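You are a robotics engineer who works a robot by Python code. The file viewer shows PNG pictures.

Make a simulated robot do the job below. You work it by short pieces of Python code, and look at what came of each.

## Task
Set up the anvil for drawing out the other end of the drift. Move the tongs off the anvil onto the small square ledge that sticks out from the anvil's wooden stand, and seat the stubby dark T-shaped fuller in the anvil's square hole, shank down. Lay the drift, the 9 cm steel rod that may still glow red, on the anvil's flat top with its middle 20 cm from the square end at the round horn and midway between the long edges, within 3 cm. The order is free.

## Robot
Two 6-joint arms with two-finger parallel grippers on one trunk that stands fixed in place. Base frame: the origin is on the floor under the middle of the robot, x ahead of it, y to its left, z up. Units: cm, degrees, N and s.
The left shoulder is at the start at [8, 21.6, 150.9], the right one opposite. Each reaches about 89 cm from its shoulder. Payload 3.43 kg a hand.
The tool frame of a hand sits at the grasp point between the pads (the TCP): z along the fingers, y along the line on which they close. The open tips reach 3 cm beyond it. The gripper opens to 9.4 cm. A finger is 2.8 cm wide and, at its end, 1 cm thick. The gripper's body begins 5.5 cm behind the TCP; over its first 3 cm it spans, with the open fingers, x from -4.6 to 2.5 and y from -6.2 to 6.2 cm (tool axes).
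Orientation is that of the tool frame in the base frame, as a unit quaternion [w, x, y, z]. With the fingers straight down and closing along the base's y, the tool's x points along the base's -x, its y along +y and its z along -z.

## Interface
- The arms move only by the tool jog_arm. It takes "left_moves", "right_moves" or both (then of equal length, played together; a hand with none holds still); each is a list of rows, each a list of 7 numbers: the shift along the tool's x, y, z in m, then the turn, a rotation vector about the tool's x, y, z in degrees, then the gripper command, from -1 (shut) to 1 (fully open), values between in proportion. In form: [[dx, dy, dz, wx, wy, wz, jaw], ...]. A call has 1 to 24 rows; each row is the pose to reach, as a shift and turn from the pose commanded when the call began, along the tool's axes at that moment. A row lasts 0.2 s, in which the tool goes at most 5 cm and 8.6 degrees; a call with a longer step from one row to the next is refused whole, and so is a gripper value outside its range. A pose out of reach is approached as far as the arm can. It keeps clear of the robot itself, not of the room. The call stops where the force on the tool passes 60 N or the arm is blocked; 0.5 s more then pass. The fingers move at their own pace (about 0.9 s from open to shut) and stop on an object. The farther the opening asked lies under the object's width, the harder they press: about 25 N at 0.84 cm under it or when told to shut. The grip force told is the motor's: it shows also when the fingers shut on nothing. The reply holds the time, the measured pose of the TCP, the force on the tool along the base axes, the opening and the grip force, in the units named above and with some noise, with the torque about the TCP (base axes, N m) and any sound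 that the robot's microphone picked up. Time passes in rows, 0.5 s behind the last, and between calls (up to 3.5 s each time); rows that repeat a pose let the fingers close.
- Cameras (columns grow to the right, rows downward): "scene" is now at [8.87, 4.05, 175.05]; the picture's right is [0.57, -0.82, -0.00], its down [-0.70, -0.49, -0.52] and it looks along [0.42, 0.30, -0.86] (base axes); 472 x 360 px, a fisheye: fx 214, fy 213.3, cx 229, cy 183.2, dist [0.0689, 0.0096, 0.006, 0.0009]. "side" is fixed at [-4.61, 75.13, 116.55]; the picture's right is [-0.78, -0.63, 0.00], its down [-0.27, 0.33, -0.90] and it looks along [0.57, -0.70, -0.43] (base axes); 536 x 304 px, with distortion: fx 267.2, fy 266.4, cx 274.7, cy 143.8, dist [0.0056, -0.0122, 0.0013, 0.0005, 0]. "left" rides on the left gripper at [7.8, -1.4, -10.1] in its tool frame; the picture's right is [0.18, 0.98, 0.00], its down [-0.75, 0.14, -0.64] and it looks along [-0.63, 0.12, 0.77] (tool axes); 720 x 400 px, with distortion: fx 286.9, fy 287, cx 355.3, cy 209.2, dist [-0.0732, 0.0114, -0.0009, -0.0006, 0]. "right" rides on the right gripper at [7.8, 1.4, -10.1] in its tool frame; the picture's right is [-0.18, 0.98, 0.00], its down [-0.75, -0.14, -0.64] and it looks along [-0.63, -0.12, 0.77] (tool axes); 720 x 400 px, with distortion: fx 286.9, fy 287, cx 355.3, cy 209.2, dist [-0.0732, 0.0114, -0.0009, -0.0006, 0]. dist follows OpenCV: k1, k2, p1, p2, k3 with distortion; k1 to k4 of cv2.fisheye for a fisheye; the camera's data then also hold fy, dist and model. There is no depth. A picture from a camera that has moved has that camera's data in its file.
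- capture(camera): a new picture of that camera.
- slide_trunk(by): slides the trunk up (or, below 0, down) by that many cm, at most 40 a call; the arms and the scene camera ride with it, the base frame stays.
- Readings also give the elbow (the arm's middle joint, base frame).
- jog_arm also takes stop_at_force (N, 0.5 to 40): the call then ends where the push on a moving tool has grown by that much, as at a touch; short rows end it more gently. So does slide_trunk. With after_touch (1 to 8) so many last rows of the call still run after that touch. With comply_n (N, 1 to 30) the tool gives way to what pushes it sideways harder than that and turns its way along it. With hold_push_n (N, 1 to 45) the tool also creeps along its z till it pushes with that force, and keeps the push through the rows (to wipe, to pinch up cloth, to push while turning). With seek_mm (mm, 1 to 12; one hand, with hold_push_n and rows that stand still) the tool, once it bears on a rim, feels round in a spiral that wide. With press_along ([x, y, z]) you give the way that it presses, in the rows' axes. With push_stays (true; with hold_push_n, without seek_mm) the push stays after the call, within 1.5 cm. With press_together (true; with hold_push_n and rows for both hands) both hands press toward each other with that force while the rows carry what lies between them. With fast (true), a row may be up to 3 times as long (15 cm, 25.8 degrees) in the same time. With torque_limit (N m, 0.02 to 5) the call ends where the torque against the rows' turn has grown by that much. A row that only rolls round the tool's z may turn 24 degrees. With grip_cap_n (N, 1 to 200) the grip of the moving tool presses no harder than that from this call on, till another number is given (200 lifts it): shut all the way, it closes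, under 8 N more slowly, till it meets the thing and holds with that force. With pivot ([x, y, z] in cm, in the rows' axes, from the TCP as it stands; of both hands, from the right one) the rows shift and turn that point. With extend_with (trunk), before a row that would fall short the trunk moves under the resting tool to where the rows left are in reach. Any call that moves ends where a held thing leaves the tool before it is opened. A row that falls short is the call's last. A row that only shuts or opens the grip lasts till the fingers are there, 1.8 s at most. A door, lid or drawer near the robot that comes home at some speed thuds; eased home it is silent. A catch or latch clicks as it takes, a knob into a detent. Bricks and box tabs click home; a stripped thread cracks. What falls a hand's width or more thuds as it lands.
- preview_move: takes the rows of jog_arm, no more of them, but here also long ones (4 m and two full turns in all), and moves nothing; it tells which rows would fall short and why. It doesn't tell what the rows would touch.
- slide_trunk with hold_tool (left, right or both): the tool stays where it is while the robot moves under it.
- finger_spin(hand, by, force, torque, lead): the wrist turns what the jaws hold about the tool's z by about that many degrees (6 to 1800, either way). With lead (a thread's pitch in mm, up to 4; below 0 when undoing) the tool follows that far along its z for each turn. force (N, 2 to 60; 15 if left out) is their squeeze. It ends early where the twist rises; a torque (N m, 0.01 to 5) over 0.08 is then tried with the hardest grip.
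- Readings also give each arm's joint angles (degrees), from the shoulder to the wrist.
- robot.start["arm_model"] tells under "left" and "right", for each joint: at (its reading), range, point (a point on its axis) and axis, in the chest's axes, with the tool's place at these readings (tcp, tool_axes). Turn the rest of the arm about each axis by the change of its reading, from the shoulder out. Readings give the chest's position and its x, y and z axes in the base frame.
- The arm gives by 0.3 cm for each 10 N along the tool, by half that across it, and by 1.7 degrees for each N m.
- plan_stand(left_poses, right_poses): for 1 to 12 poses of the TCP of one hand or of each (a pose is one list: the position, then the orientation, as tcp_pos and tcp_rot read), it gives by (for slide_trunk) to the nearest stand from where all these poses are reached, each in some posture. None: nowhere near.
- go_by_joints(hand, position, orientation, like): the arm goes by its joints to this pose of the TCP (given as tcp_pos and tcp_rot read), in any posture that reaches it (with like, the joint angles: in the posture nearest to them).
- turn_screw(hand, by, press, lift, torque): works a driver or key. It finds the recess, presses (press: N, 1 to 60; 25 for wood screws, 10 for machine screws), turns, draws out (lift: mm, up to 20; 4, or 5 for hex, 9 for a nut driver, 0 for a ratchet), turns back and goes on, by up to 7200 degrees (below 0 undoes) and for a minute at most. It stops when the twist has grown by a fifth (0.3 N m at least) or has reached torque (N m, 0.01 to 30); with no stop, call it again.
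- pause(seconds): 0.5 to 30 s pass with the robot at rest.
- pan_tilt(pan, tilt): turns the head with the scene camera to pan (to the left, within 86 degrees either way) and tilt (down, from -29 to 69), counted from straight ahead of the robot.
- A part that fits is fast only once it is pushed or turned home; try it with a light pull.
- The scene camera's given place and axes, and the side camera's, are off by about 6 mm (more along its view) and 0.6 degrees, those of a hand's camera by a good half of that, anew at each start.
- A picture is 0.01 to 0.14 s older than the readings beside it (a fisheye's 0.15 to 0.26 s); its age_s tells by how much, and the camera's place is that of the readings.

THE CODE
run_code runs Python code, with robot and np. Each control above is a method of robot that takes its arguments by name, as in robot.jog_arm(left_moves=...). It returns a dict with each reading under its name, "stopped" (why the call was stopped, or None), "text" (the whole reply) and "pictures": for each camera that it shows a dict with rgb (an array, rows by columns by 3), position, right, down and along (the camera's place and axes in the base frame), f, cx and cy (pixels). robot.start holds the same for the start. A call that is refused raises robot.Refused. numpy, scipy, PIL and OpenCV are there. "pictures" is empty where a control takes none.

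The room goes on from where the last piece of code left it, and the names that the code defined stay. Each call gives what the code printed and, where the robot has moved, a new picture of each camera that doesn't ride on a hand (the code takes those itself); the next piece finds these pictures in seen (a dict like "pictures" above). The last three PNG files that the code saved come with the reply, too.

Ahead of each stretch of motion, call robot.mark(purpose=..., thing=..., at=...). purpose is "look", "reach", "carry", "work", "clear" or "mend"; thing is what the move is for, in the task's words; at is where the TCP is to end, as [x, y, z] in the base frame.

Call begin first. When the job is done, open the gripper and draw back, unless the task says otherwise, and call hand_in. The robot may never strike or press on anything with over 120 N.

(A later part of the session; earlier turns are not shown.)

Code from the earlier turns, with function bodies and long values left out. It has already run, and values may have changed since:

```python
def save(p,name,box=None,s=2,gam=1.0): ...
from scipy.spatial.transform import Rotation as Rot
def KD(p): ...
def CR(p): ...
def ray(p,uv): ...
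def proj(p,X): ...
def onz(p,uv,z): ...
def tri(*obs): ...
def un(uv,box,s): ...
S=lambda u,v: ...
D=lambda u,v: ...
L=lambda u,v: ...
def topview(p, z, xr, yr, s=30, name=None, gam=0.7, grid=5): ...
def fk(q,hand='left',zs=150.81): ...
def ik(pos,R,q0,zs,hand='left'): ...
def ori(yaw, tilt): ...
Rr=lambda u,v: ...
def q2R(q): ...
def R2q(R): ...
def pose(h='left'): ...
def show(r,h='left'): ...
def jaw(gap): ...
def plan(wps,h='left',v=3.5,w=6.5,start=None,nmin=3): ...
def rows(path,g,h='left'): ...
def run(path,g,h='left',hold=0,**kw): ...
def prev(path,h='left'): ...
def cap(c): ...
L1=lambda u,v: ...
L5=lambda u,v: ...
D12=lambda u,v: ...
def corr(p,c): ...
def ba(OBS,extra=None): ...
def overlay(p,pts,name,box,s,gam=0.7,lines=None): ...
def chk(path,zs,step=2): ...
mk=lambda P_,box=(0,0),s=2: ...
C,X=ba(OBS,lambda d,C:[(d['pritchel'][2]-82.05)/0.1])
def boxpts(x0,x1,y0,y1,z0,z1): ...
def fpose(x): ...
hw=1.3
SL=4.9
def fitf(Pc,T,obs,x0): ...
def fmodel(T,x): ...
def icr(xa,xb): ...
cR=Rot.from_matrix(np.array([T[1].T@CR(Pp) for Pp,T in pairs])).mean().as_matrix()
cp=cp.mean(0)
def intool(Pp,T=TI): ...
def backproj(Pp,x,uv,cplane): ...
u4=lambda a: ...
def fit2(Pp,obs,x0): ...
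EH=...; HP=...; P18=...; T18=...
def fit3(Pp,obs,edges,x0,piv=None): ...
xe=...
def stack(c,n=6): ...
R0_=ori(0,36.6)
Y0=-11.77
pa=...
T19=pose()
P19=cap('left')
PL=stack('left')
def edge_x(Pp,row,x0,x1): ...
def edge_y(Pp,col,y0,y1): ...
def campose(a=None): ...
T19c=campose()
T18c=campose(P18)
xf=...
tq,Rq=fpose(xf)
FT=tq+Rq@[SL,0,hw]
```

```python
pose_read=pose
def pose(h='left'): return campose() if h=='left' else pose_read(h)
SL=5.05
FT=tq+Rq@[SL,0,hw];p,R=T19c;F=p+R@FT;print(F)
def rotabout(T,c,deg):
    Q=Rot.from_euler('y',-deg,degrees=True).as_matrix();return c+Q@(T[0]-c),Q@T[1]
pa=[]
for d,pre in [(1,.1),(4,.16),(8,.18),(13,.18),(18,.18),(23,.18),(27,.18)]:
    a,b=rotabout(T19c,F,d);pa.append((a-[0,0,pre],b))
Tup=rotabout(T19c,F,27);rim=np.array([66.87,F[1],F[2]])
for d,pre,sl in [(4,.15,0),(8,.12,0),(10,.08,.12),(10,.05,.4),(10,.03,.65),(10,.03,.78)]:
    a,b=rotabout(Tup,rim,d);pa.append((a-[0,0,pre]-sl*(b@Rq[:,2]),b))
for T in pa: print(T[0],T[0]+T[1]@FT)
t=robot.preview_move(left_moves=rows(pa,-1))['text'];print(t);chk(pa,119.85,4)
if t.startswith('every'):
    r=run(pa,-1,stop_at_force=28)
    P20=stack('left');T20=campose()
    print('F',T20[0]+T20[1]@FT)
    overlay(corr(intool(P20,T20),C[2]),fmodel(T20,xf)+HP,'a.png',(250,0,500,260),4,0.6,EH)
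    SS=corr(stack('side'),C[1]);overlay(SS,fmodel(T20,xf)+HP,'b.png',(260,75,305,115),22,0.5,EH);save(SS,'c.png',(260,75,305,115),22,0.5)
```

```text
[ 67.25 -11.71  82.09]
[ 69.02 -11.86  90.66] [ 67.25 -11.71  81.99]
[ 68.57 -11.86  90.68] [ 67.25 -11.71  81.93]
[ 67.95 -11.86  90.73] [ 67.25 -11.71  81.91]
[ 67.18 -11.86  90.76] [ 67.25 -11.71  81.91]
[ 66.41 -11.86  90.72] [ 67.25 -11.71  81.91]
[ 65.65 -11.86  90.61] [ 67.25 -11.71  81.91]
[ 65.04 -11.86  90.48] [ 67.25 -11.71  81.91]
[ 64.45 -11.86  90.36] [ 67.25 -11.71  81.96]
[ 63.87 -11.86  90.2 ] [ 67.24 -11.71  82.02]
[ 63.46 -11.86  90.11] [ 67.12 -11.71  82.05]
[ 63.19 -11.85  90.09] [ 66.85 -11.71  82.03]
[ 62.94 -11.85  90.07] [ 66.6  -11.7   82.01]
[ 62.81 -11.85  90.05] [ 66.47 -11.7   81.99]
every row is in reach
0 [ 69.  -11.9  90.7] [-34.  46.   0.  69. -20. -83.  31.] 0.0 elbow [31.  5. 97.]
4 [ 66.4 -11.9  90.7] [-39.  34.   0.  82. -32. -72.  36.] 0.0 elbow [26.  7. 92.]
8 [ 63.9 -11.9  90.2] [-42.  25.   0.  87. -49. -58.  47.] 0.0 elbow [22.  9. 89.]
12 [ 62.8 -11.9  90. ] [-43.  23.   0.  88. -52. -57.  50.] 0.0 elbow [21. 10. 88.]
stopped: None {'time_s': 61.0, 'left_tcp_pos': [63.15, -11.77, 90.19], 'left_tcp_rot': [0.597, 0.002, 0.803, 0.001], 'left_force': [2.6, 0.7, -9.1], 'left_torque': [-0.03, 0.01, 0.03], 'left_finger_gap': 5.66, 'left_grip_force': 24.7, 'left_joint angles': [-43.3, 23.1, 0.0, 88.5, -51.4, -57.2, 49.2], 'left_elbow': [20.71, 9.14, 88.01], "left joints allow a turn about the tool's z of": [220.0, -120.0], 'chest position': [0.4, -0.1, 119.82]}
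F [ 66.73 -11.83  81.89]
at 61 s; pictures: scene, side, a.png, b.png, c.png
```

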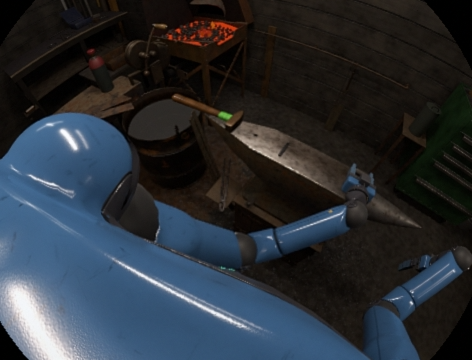

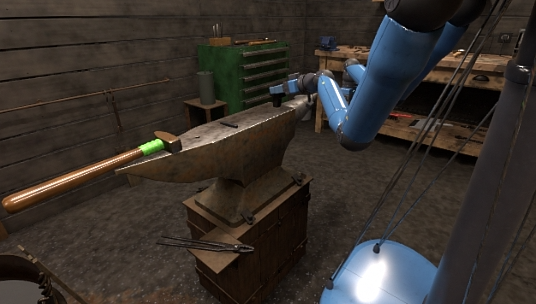

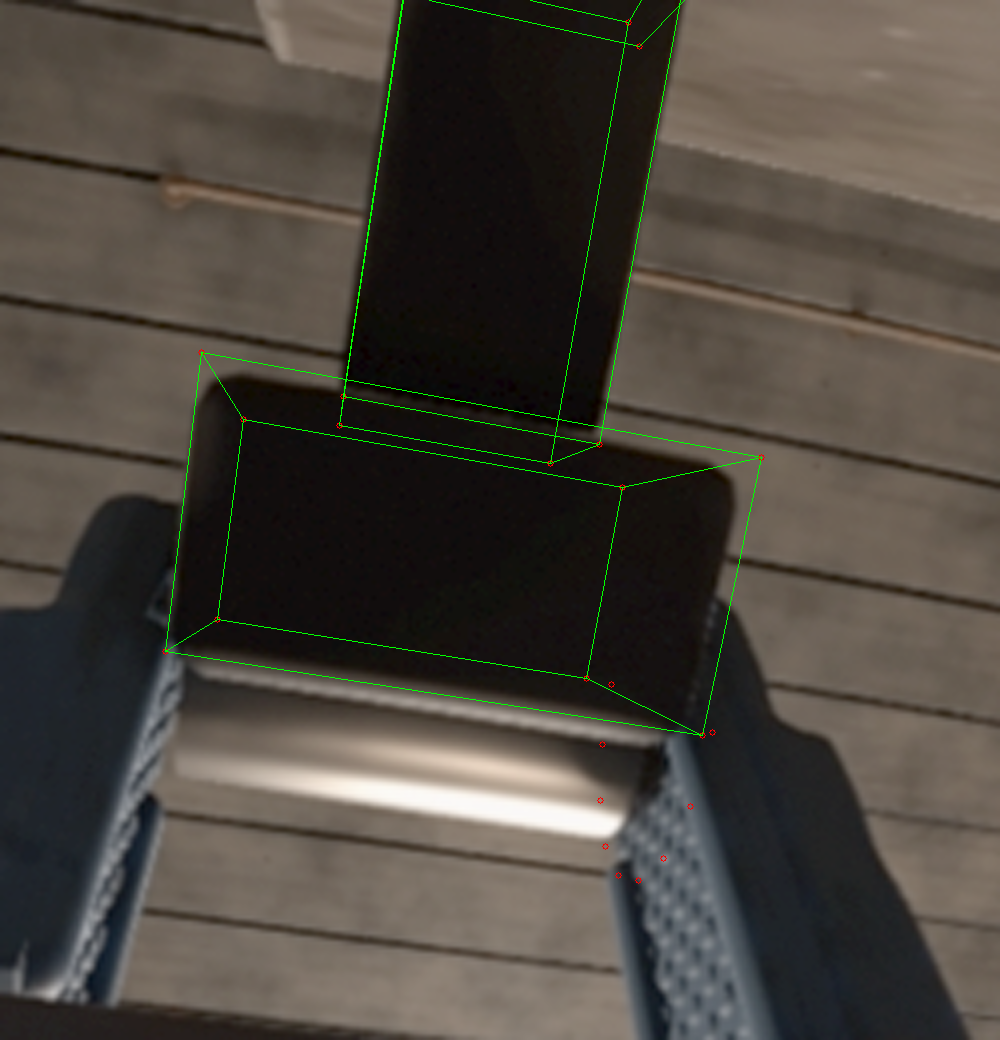

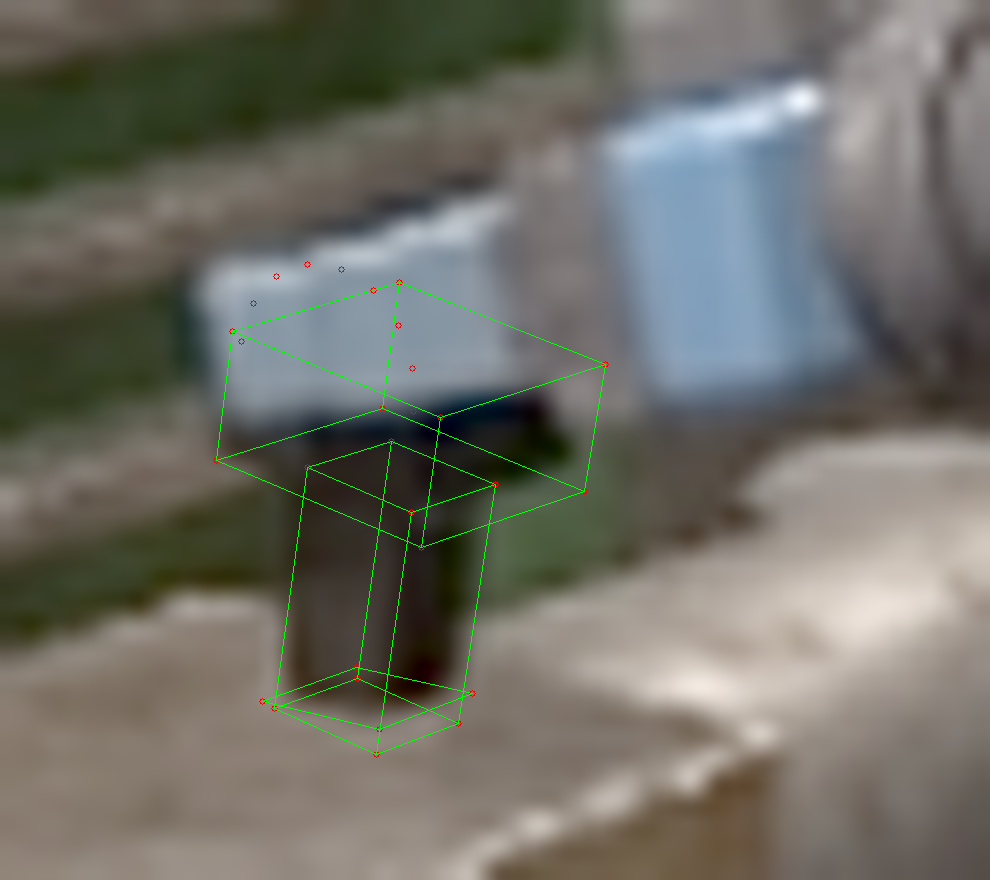

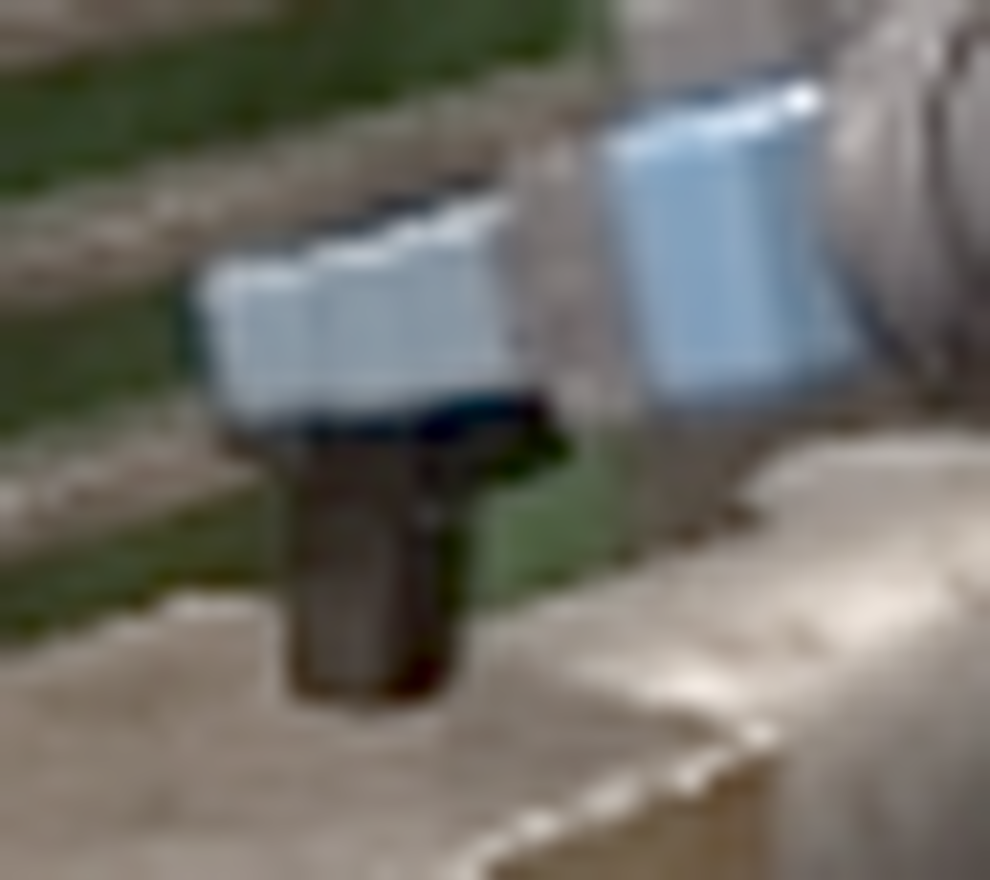

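```python
PT=np.array([0.64,0.1,-0.53]);p,R=campose();P_=p+R@PT;print(P_)
pa=[]
for dx,dz,dt in [(0.15,.12,1),(0.5,.3,3.5),(0.85,.55,6),(1.1,.95,8.5),(1.2,1.45,10),(1.22,1.95,10),(1.22,2.45,10),(1.22,2.95,10),(1.22,3.45,10),(1.22,3.95,10),(1.22,4.35,10),(1.22,4.7,10),(1.22,5.0,10),(1.22,5.3,10),(1.22,5.6,10)]:
    R_=Rot.from_euler('y',dt,degrees=True).as_matrix()@R
    pa.append((P_+[dx,0.04,-dz]-R_@PT,R_))
r=run(pa,-1,stop_at_force=16)
P21=stack('left');T21=campose();print('root',T21[0]+T21[1]@tq)
save(P21,'a.png',(200,0,560,260),3,0.6)
SS=corr(stack('side'),C[1]);save(SS,'c.png',(260,80,305,120),22,0.5)
```

```text
[ 62.4  -11.86  89.5 ]
stopped: stopped in row 15 (left hand): the force on the tool changed by as much as was asked; the commanded pose now lies on the row's line, as far along as the tool got {'time_s': 64.6, 'left_tcp_pos': [63.97, -11.83, 85.65], 'left_tcp_rot': [0.527, 0.001, 0.85, -0.002], 'left_force': [0.4, -1.5, -3.7], 'left_torque': [-0.23, 0.02, 0.01], 'left_finger_gap': 5.66, 'left_grip_force': 25.2, 'left_joint angles': [-41.5, 25.5, 0.0, 82.3, -43.3, -59.7, 46.8], 'left_elbow': [22.43, 9.03, 88.51], "left joints allow a turn about the tool's z of": [220.0, -120.0], 'chest position': [0.02, -0.04, 119.77]}
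  > stopped in row 15 (left hand): the force on the tool changed by as much as was asked; the commanded pose now lies on the row's line, as far along as the tool got
root [ 64.98 -11.82  82.24]
at 65 s; pictures: scene, side, a.png, c.png
```

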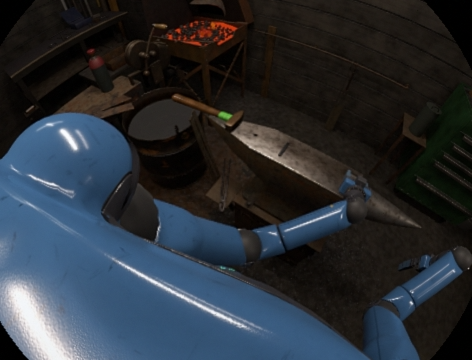

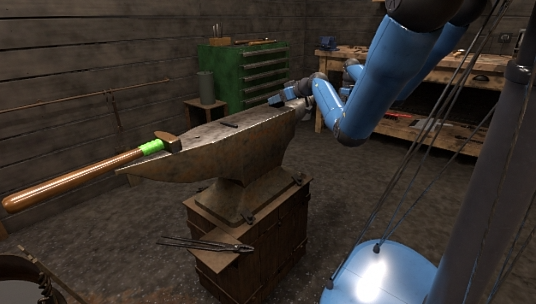

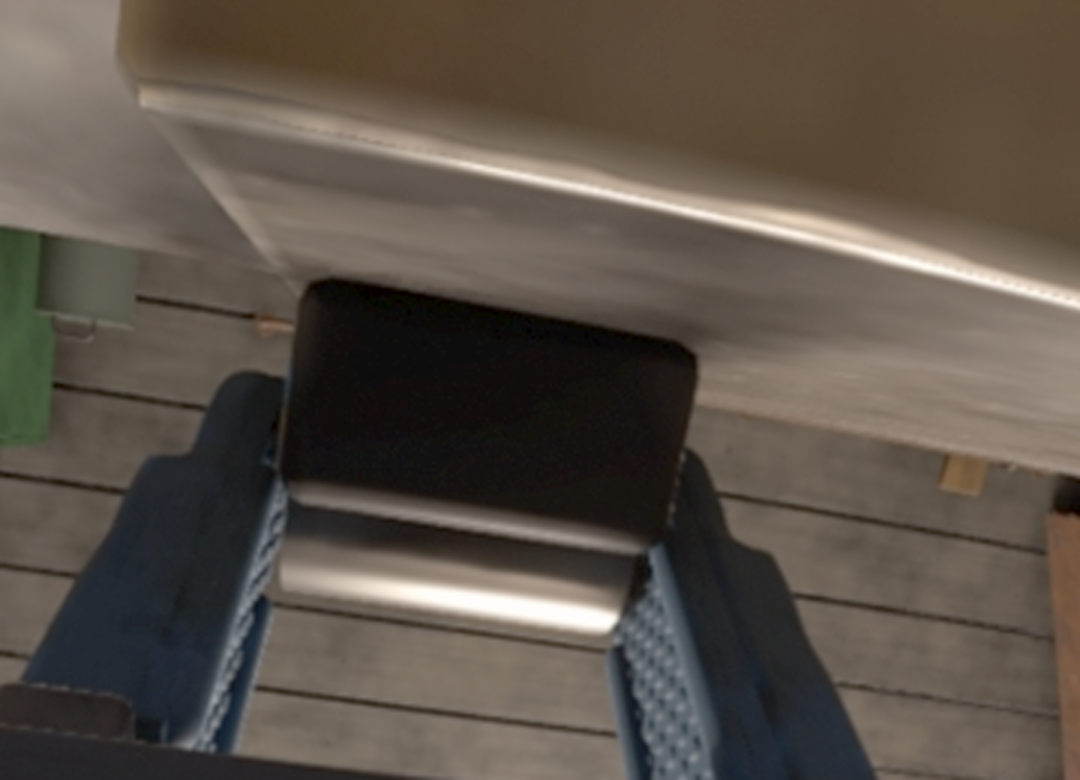

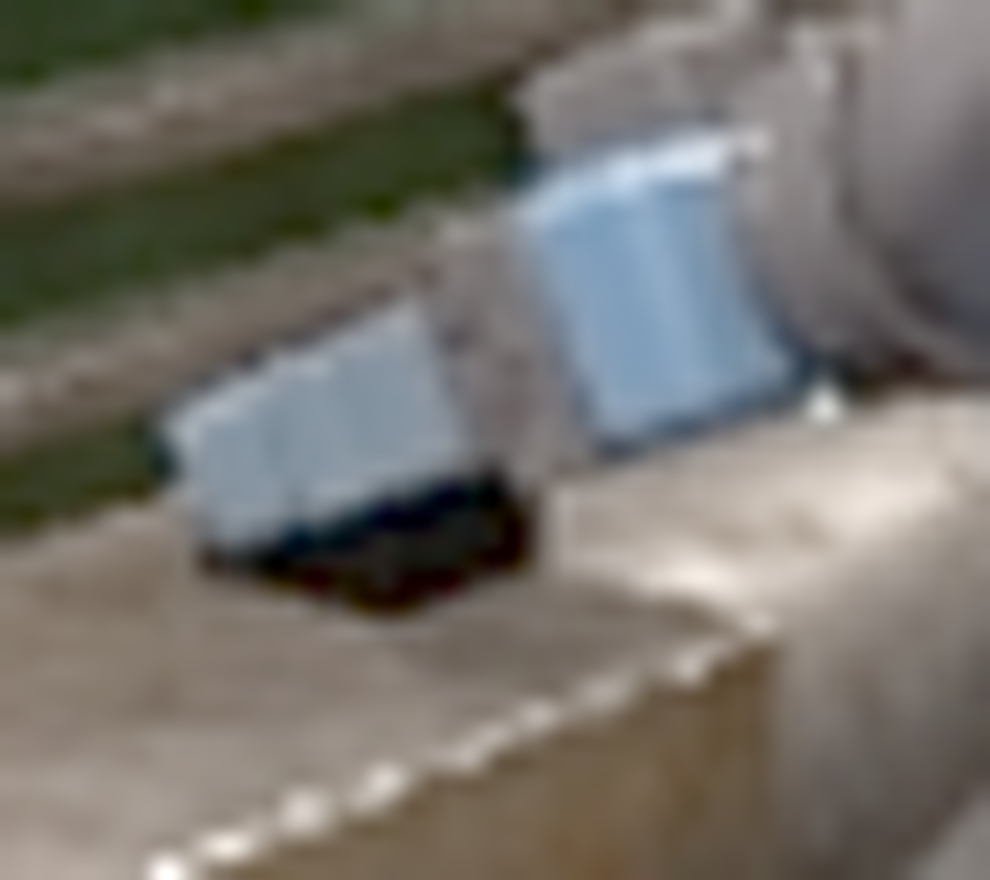

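```python
robot.mark(purpose='clear',thing='fuller',at=[64,-11.8,93.6])
show(robot.jog_arm(left_moves=[[0,0,0,0,0,0,jaw(8)]]))
show(robot.slide_trunk(by=8))
P22=cap('left');save(P22,'c.png',None,2,0.6)
robot.mark(purpose='reach',thing='drift',at=[63.2,16.8,85.2])
Rdr=ori(0,2)
pa=plan([((63,3,92.5),ori(0,30)),((62.3,16.8,89.5),ori(0,6))],v=3.2,w=7)
t=robot.preview_move(left_moves=rows(pa,-1))['text'];print(t);chk(pa,127.8,2)
if t.startswith('every'):
    r=run(pa,np.linspace(jaw(8),jaw(4),len(pa)))
    P23=cap('left');P23['cam']='left';save(P23,'a.png',None,2,0.8)
    topview(corr(P23,C[2]),82.7,(55,75),(0,24),40,'b.png',grid=1)
```

```text
stopped: None {'time_s': 66.5, 'left_tcp_pos': [64.15, -11.85, 85.58], 'left_tcp_rot': [0.524, 0.002, 0.852, 0.002], 'left_force': [0.1, -0.5, -0.2], 'left_mean force': [-0.2, -0.15, -0.89], 'left_torque': [0.01, 0.02, -0.01], 'left_finger_gap': 8.05, 'left_grip_force': 0.0, 'left_joint angles': [-41.5, 25.8, 0.0, 81.9, -43.2, -59.9, 46.5], 'left_elbow': [22.54, 8.78, 88.68], "left joints allow a turn about the tool's z of": [220.0, -120.0], 'chest position': [0.0, -0.03, 119.78]}
stopped: None {'time_s': 68.0, 'left_tcp_pos': [64.28, -11.75, 93.52], 'left_tcp_rot': [0.524, 0.002, 0.852, 0.002], 'left_force': [0.2, -0.7, 0.5], 'left_torque': [0.0, 0.02, -0.01], 'left_finger_gap': 8.05, 'left_grip_force': 0.1, 'left_joint angles': [-41.4, 25.8, 0.0, 82.0, -43.1, -60.0, 46.4], 'left_elbow': [22.43, 8.86, 96.75], 'chest position': [0.06, -0.03, 127.67]}
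every row is in reach
0 [ 64.  -11.2  93.6] [-41.  26.   0.  83. -40. -62.  44.] 0.0 elbow [22.  9. 97.]
2 [63.7 -6.6 93.4] [-35.  25.   0.  90. -28. -73.  33.] 0.0 elbow [23. 11. 96.]
4 [63.2 -0.7 92.9] [-28.  25.   0.  94. -16. -86.  24.] 0.0 elbow [25. 13. 97.]
6 [62.9  5.2 92.2] [-20.  27.   0.  94.  -8. -97.  17.] 0.0 elbow [27. 15. 97.]
8 [62.6 11.1 91. ] [ -12.   29.    0.   91.   -3. -105.   11.] 0.0 elbow [29. 17. 98.]
10 [62.3 15.8 89.8] [  -6.   32.    0.   86.   -1. -110.    6.] 0.0 elbow [30. 19. 99.]
11 [62.3 16.8 89.5] [  -5.   32.    0.   84.   -1. -111.    5.] 0.0 elbow [30. 20. 99.]
stopped: None {'time_s': 70.9, 'left_tcp_pos': [62.54, 17.13, 89.7], 'left_tcp_rot': [0.056, 0.0, 0.998, -0.002], 'left_force': [-0.2, 0.3, 0.3], 'left_torque': [0.01, -0.01, -0.01], 'left_finger_gap': 4.02, 'left_grip_force': 0.0, 'left_joint angles': [-4.8, 31.9, 0.0, 85.0, -0.3, -110.5, 4.7], 'left_elbow': [30.3, 19.7, 98.76], "left joints allow a turn about the tool's z of": [170.0, -160.0], 'chest position': [0.04, -0.01, 127.67]}
at 71 s; pictures: scene, side, c.png, a.png, b.png
```

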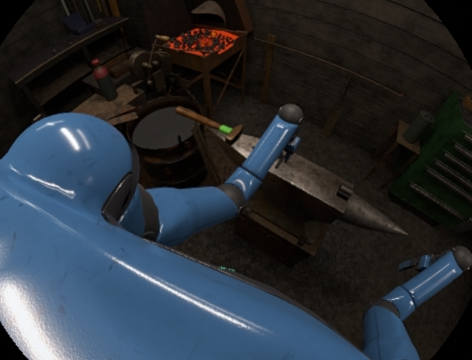

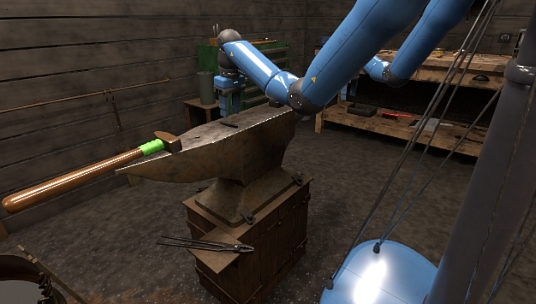

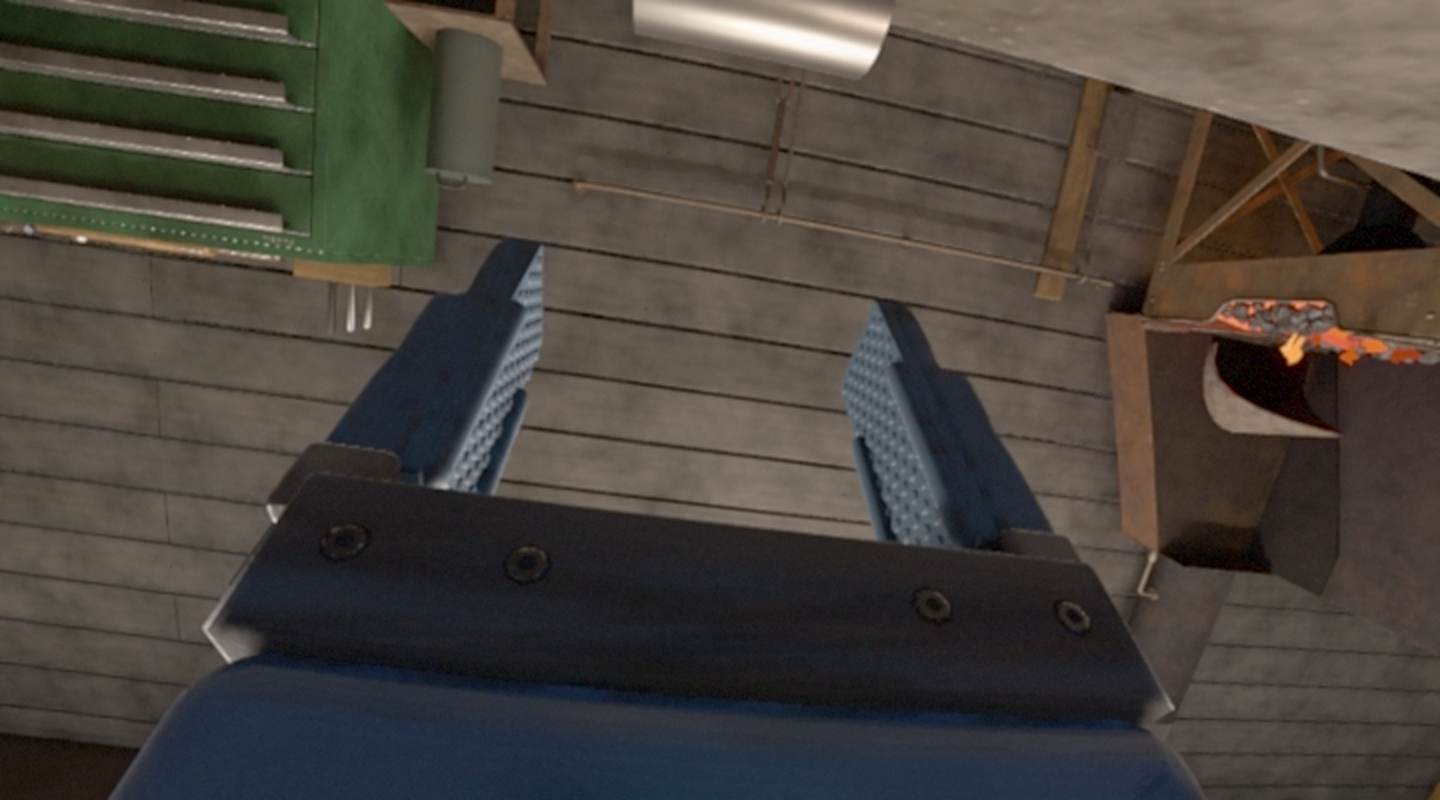

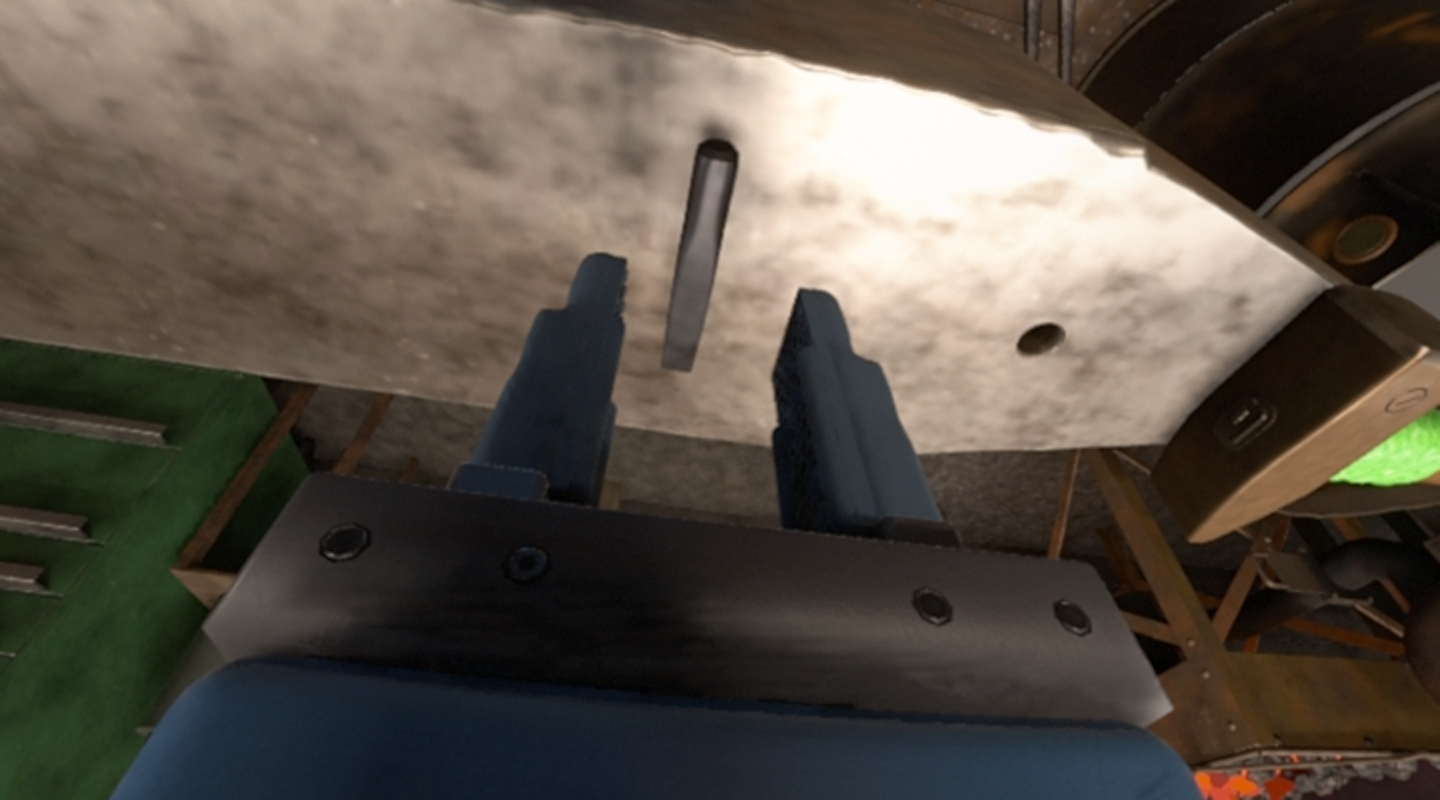

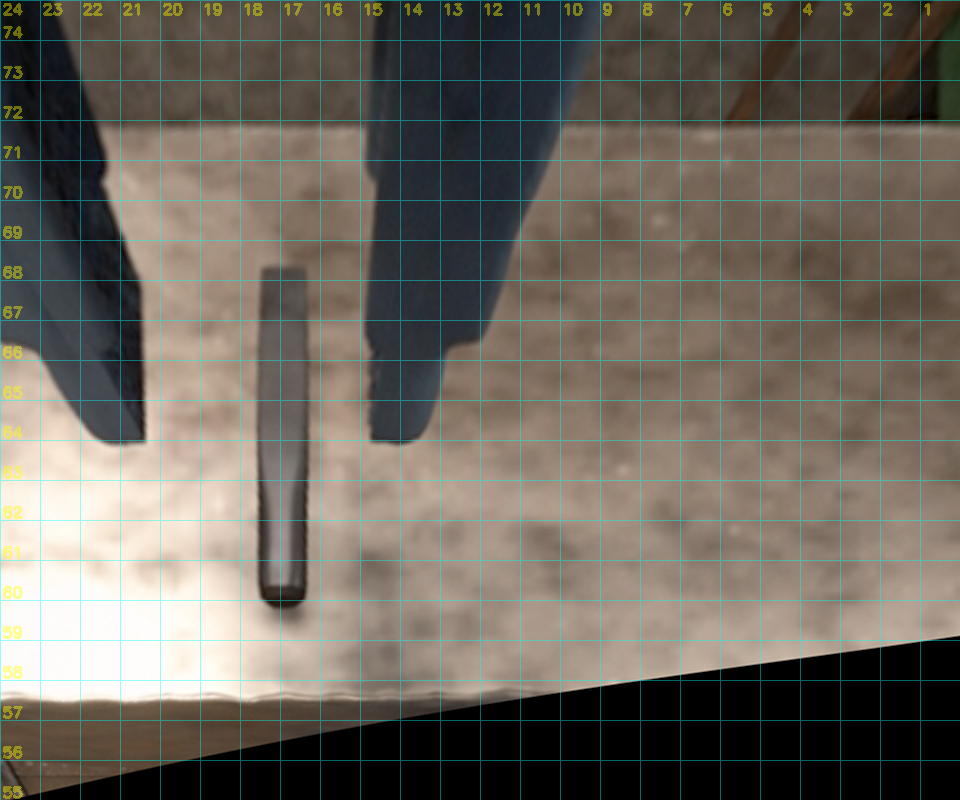

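```python
Gdr=np.array([64.0,16.9,85.32])
pa=plan([(Gdr+[-0.15,0,1.5],Rdr),(Gdr,Rdr)],v=2.0)
r=run(pa,jaw(3.6))
r=robot.jog_arm(left_moves=[[0,0,0,0,0,0,-1]]);show(r)
P24=cap('left');T24=campose();print(T24[0]);save(P24,'a.png',None,2,0.8)
```

```text
stopped: None {'time_s': 72.3, 'left_tcp_pos': [64.05, 16.72, 85.4], 'left_tcp_rot': [0.016, 0.0, 1.0, 0.0], 'left_force': [0.6, 0.0, -0.2], 'left_torque': [-0.01, 0.04, 0.02], 'left_finger_gap': 3.67, 'left_grip_force': 0.1, 'left_joint angles': [-5.0, 35.5, 0.0, 70.9, -0.3, -104.6, 4.9], 'left_elbow': [32.0, 19.34, 100.3], "left joints allow a turn about the tool's z of": [170.0, -160.0], 'chest position': [0.04, -0.01, 127.67]}
stopped: None {'time_s': 73.0, 'left_tcp_pos': [64.06, 16.71, 85.42], 'left_tcp_rot': [0.016, 0.0, 1.0, 0.0], 'left_force': [-0.5, 0.0, 0.7], 'left_mean force': [0.25, 0.28, -0.04], 'left_torque': [0.01, 0.01, 0.02], 'left_finger_gap': 1.22, 'left_grip_force': 25.1, 'left_joint angles': [-5.0, 35.5, 0.0, 70.9, -0.3, -104.6, 4.9], 'left_elbow': [32.0, 19.34, 100.3], "left joints allow a turn about the tool's z of": [170.0, -160.0], 'chest position': [0.04, -0.01, 127.67]}
[64.   16.55 85.18]
at 73 s; pictures: scene, side, a.png
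```

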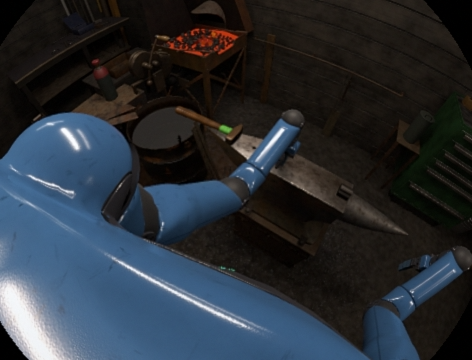

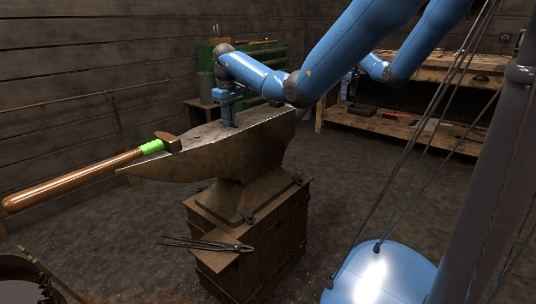

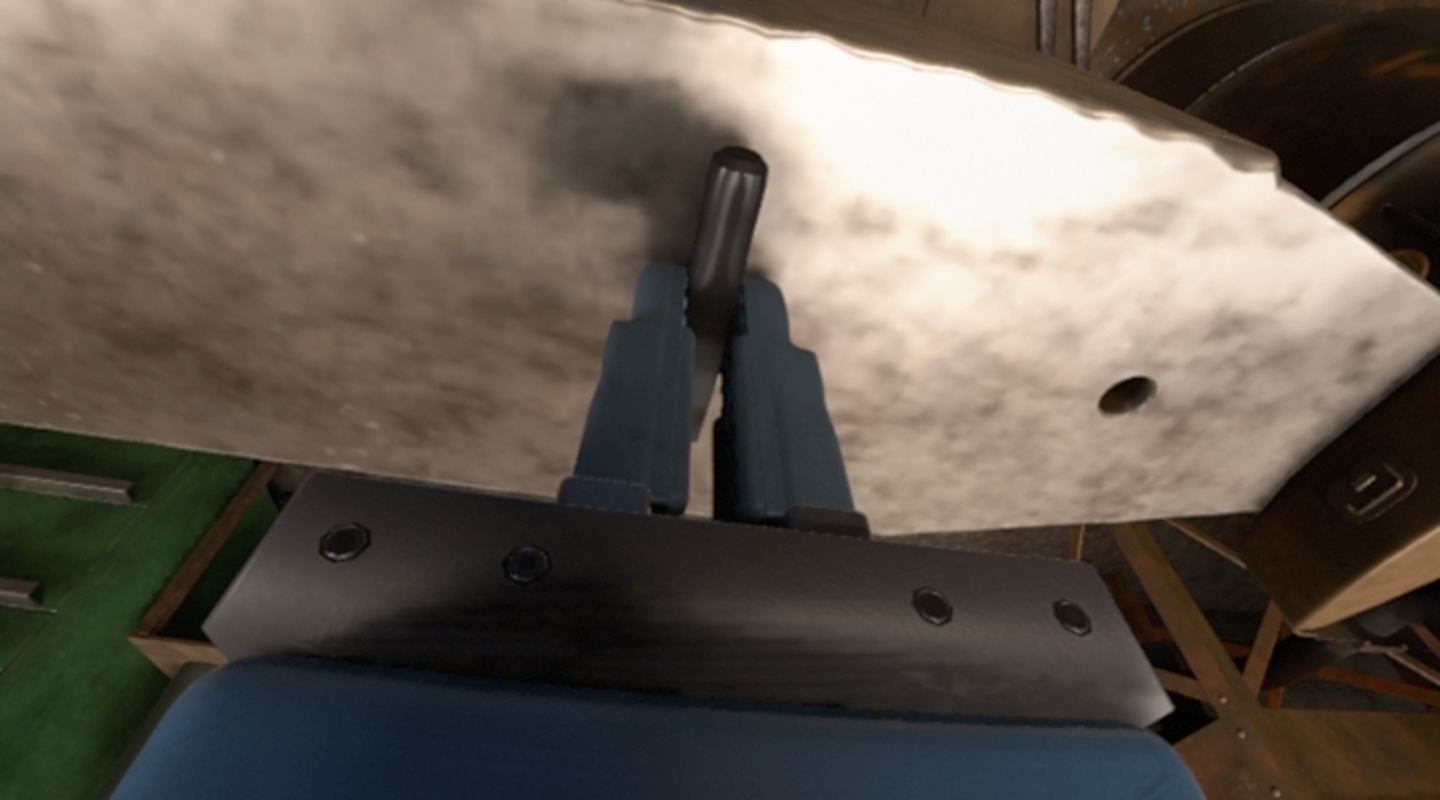

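```python
p,R=campose();Gp=np.array([64.7,4.95,p[2]-0.03])
robot.mark(purpose='carry',thing='drift',at=list(map(float,Gp)))
pa=plan([(p+[0,-0.4,1.8],R),((64.35,10.8,p[2]+3),R),(Gp+[0,0.3,1.6],R),(Gp,R)],v=1.8)
t=robot.preview_move(left_moves=rows(pa,-1))['text'];print(t)
r=run(pa,-1)
P25=cap('left');T25=campose();print(T25[0]);save(P25,'a.png',None,2,0.8)
```

```text
every row is in reach
stopped: None {'time_s': 75.7, 'left_tcp_pos': [64.61, 5.21, 85.35], 'left_tcp_rot': [0.016, 0.0, 1.0, 0.0], 'left_force': [0.5, 0.1, 1.3], 'left_torque': [0.03, -0.01, -0.02], 'left_finger_gap': 1.21, 'left_grip_force': 25.4, 'left_joint angles': [-16.4, 40.9, 0.0, 61.3, -0.6, -100.5, 16.2], 'left_elbow': [33.24, 14.12, 102.89], "left joints allow a turn about the tool's z of": [180.0, -150.0], 'chest position': [0.04, -0.01, 127.67]}
[64.59  4.97 85.28]
at 76 s; pictures: scene, side, a.png
```

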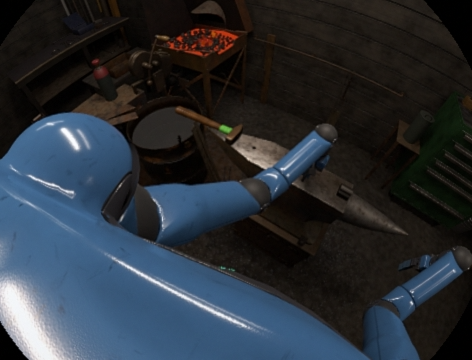

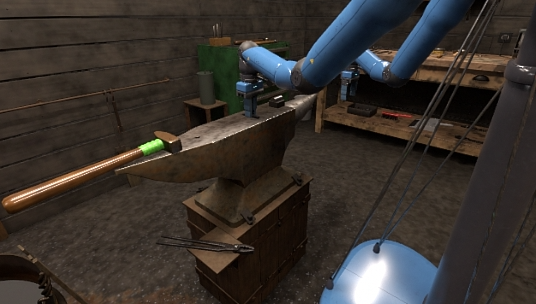

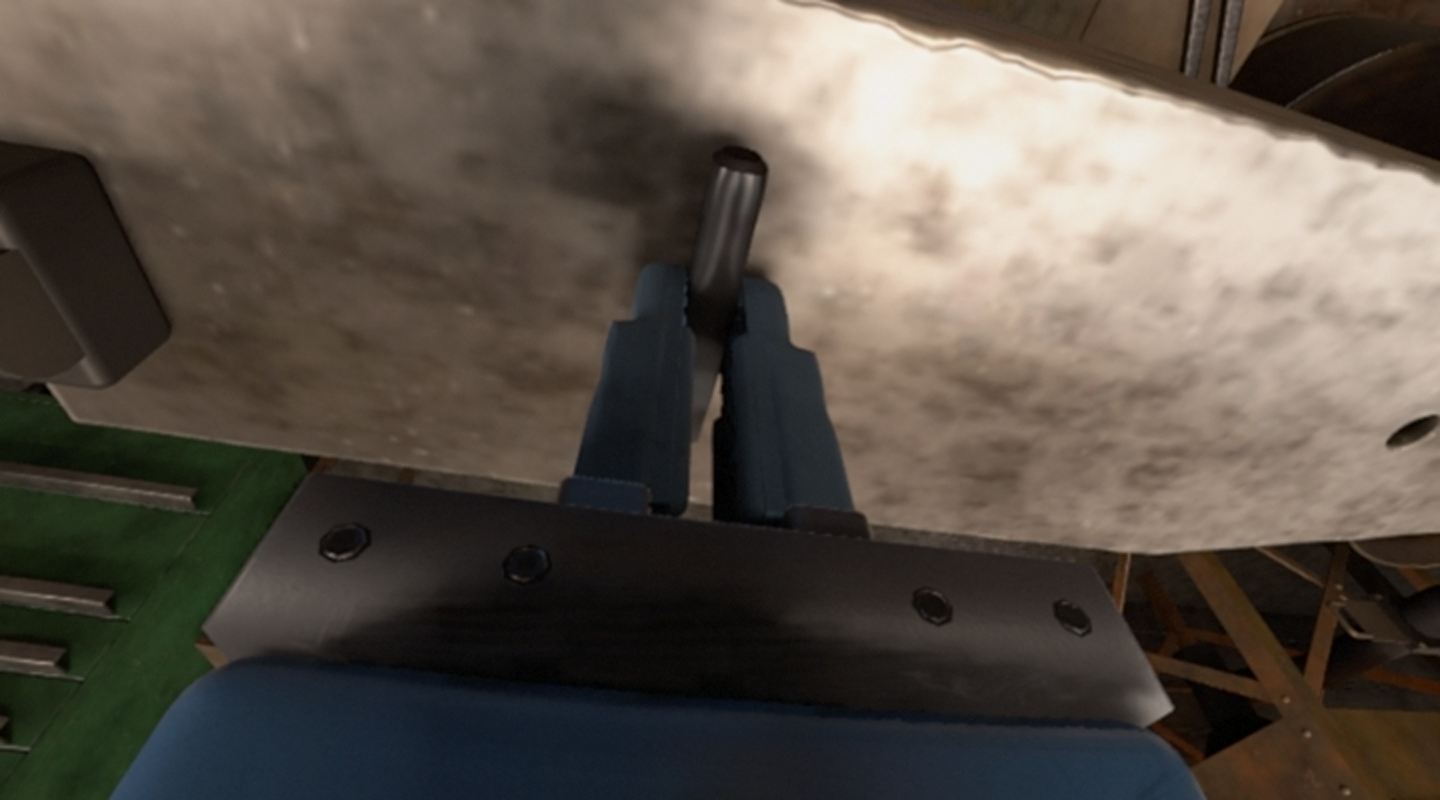

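```python
robot.mark(purpose='clear',thing='drift',at=[53,8,100])
p,R=campose()
pa=[(p,R)]*4+plan([(p+[-0.3,0,3.5],ori(0,5)),((53,8,100),ori(0,33))],v=2.8)
t=robot.preview_move(left_moves=rows(pa,1))['text'];print(t);chk(pa,127.7,2)
if t.startswith('every'):
    r=run(pa,1)
    P26=stack('left');topview(corr(P26,C[2]),82.3,(52,78),(-20,25),30,'a.png')
    save(stack('side'),'b.png',(0,60,340,300),4,0.7)
    save(stack('scene'),'c.png',(160,100,420,280),5,0.6)
```

```text
every row is in reach
0 [64.6  5.  85.3] [ -17.   41.    0.   61.   -1. -100.   16.] 0.0 elbow [ 33.  14. 103.]
2 [64.6  5.  85.3] [ -17.   41.    0.   61.   -1. -100.   16.] 0.0 elbow [ 33.  14. 103.]
4 [64.6  5.  86.1] [ -17.   41.    0.   63.   -1. -101.   16.] 0.0 elbow [ 33.  14. 103.]
6 [63.9  5.  90.3] [ -17.   38.    0.   75.   -2. -106.   17.] 0.0 elbow [ 32.  14. 101.]
8 [61.3  5.7 94.7] [ -18.   32.    0.   93.   -5. -111.   16.] 0.0 elbow [29. 15. 99.]
10 [57.5  6.7 97.8] [ -20.   25.    0.  110.   -9. -113.   15.] 0.0 elbow [26. 15. 97.]
12 [53.8  7.8 99.7] [ -22.   19.    0.  123.  -12. -112.   14.] 0.0 elbow [22. 16. 95.]
13 [ 53.   8. 100.] [ -22.   17.    0.  125.  -13. -111.   14.] 0.0 elbow [21. 16. 94.]
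stopped: None {'time_s': 79.9, 'left_tcp_pos': [52.99, 8.32, 100.07], 'left_tcp_rot': [0.283, 0.001, 0.959, -0.001], 'left_force': [-0.4, -0.3, 1.1], 'left_torque': [0.0, 0.03, 0.01], 'left_finger_gap': 9.37, 'left_grip_force': 0.1, 'left_joint angles': [-21.3, 17.1, 0.0, 125.9, -12.1, -111.4, 13.6], 'left_elbow': [21.14, 16.52, 94.25], "left joints allow a turn about the tool's z of": [180.0, -150.0], 'chest position': [0.01, -0.01, 127.67]}
at 80 s; pictures: scene, side, a.png, b.png, c.png
```

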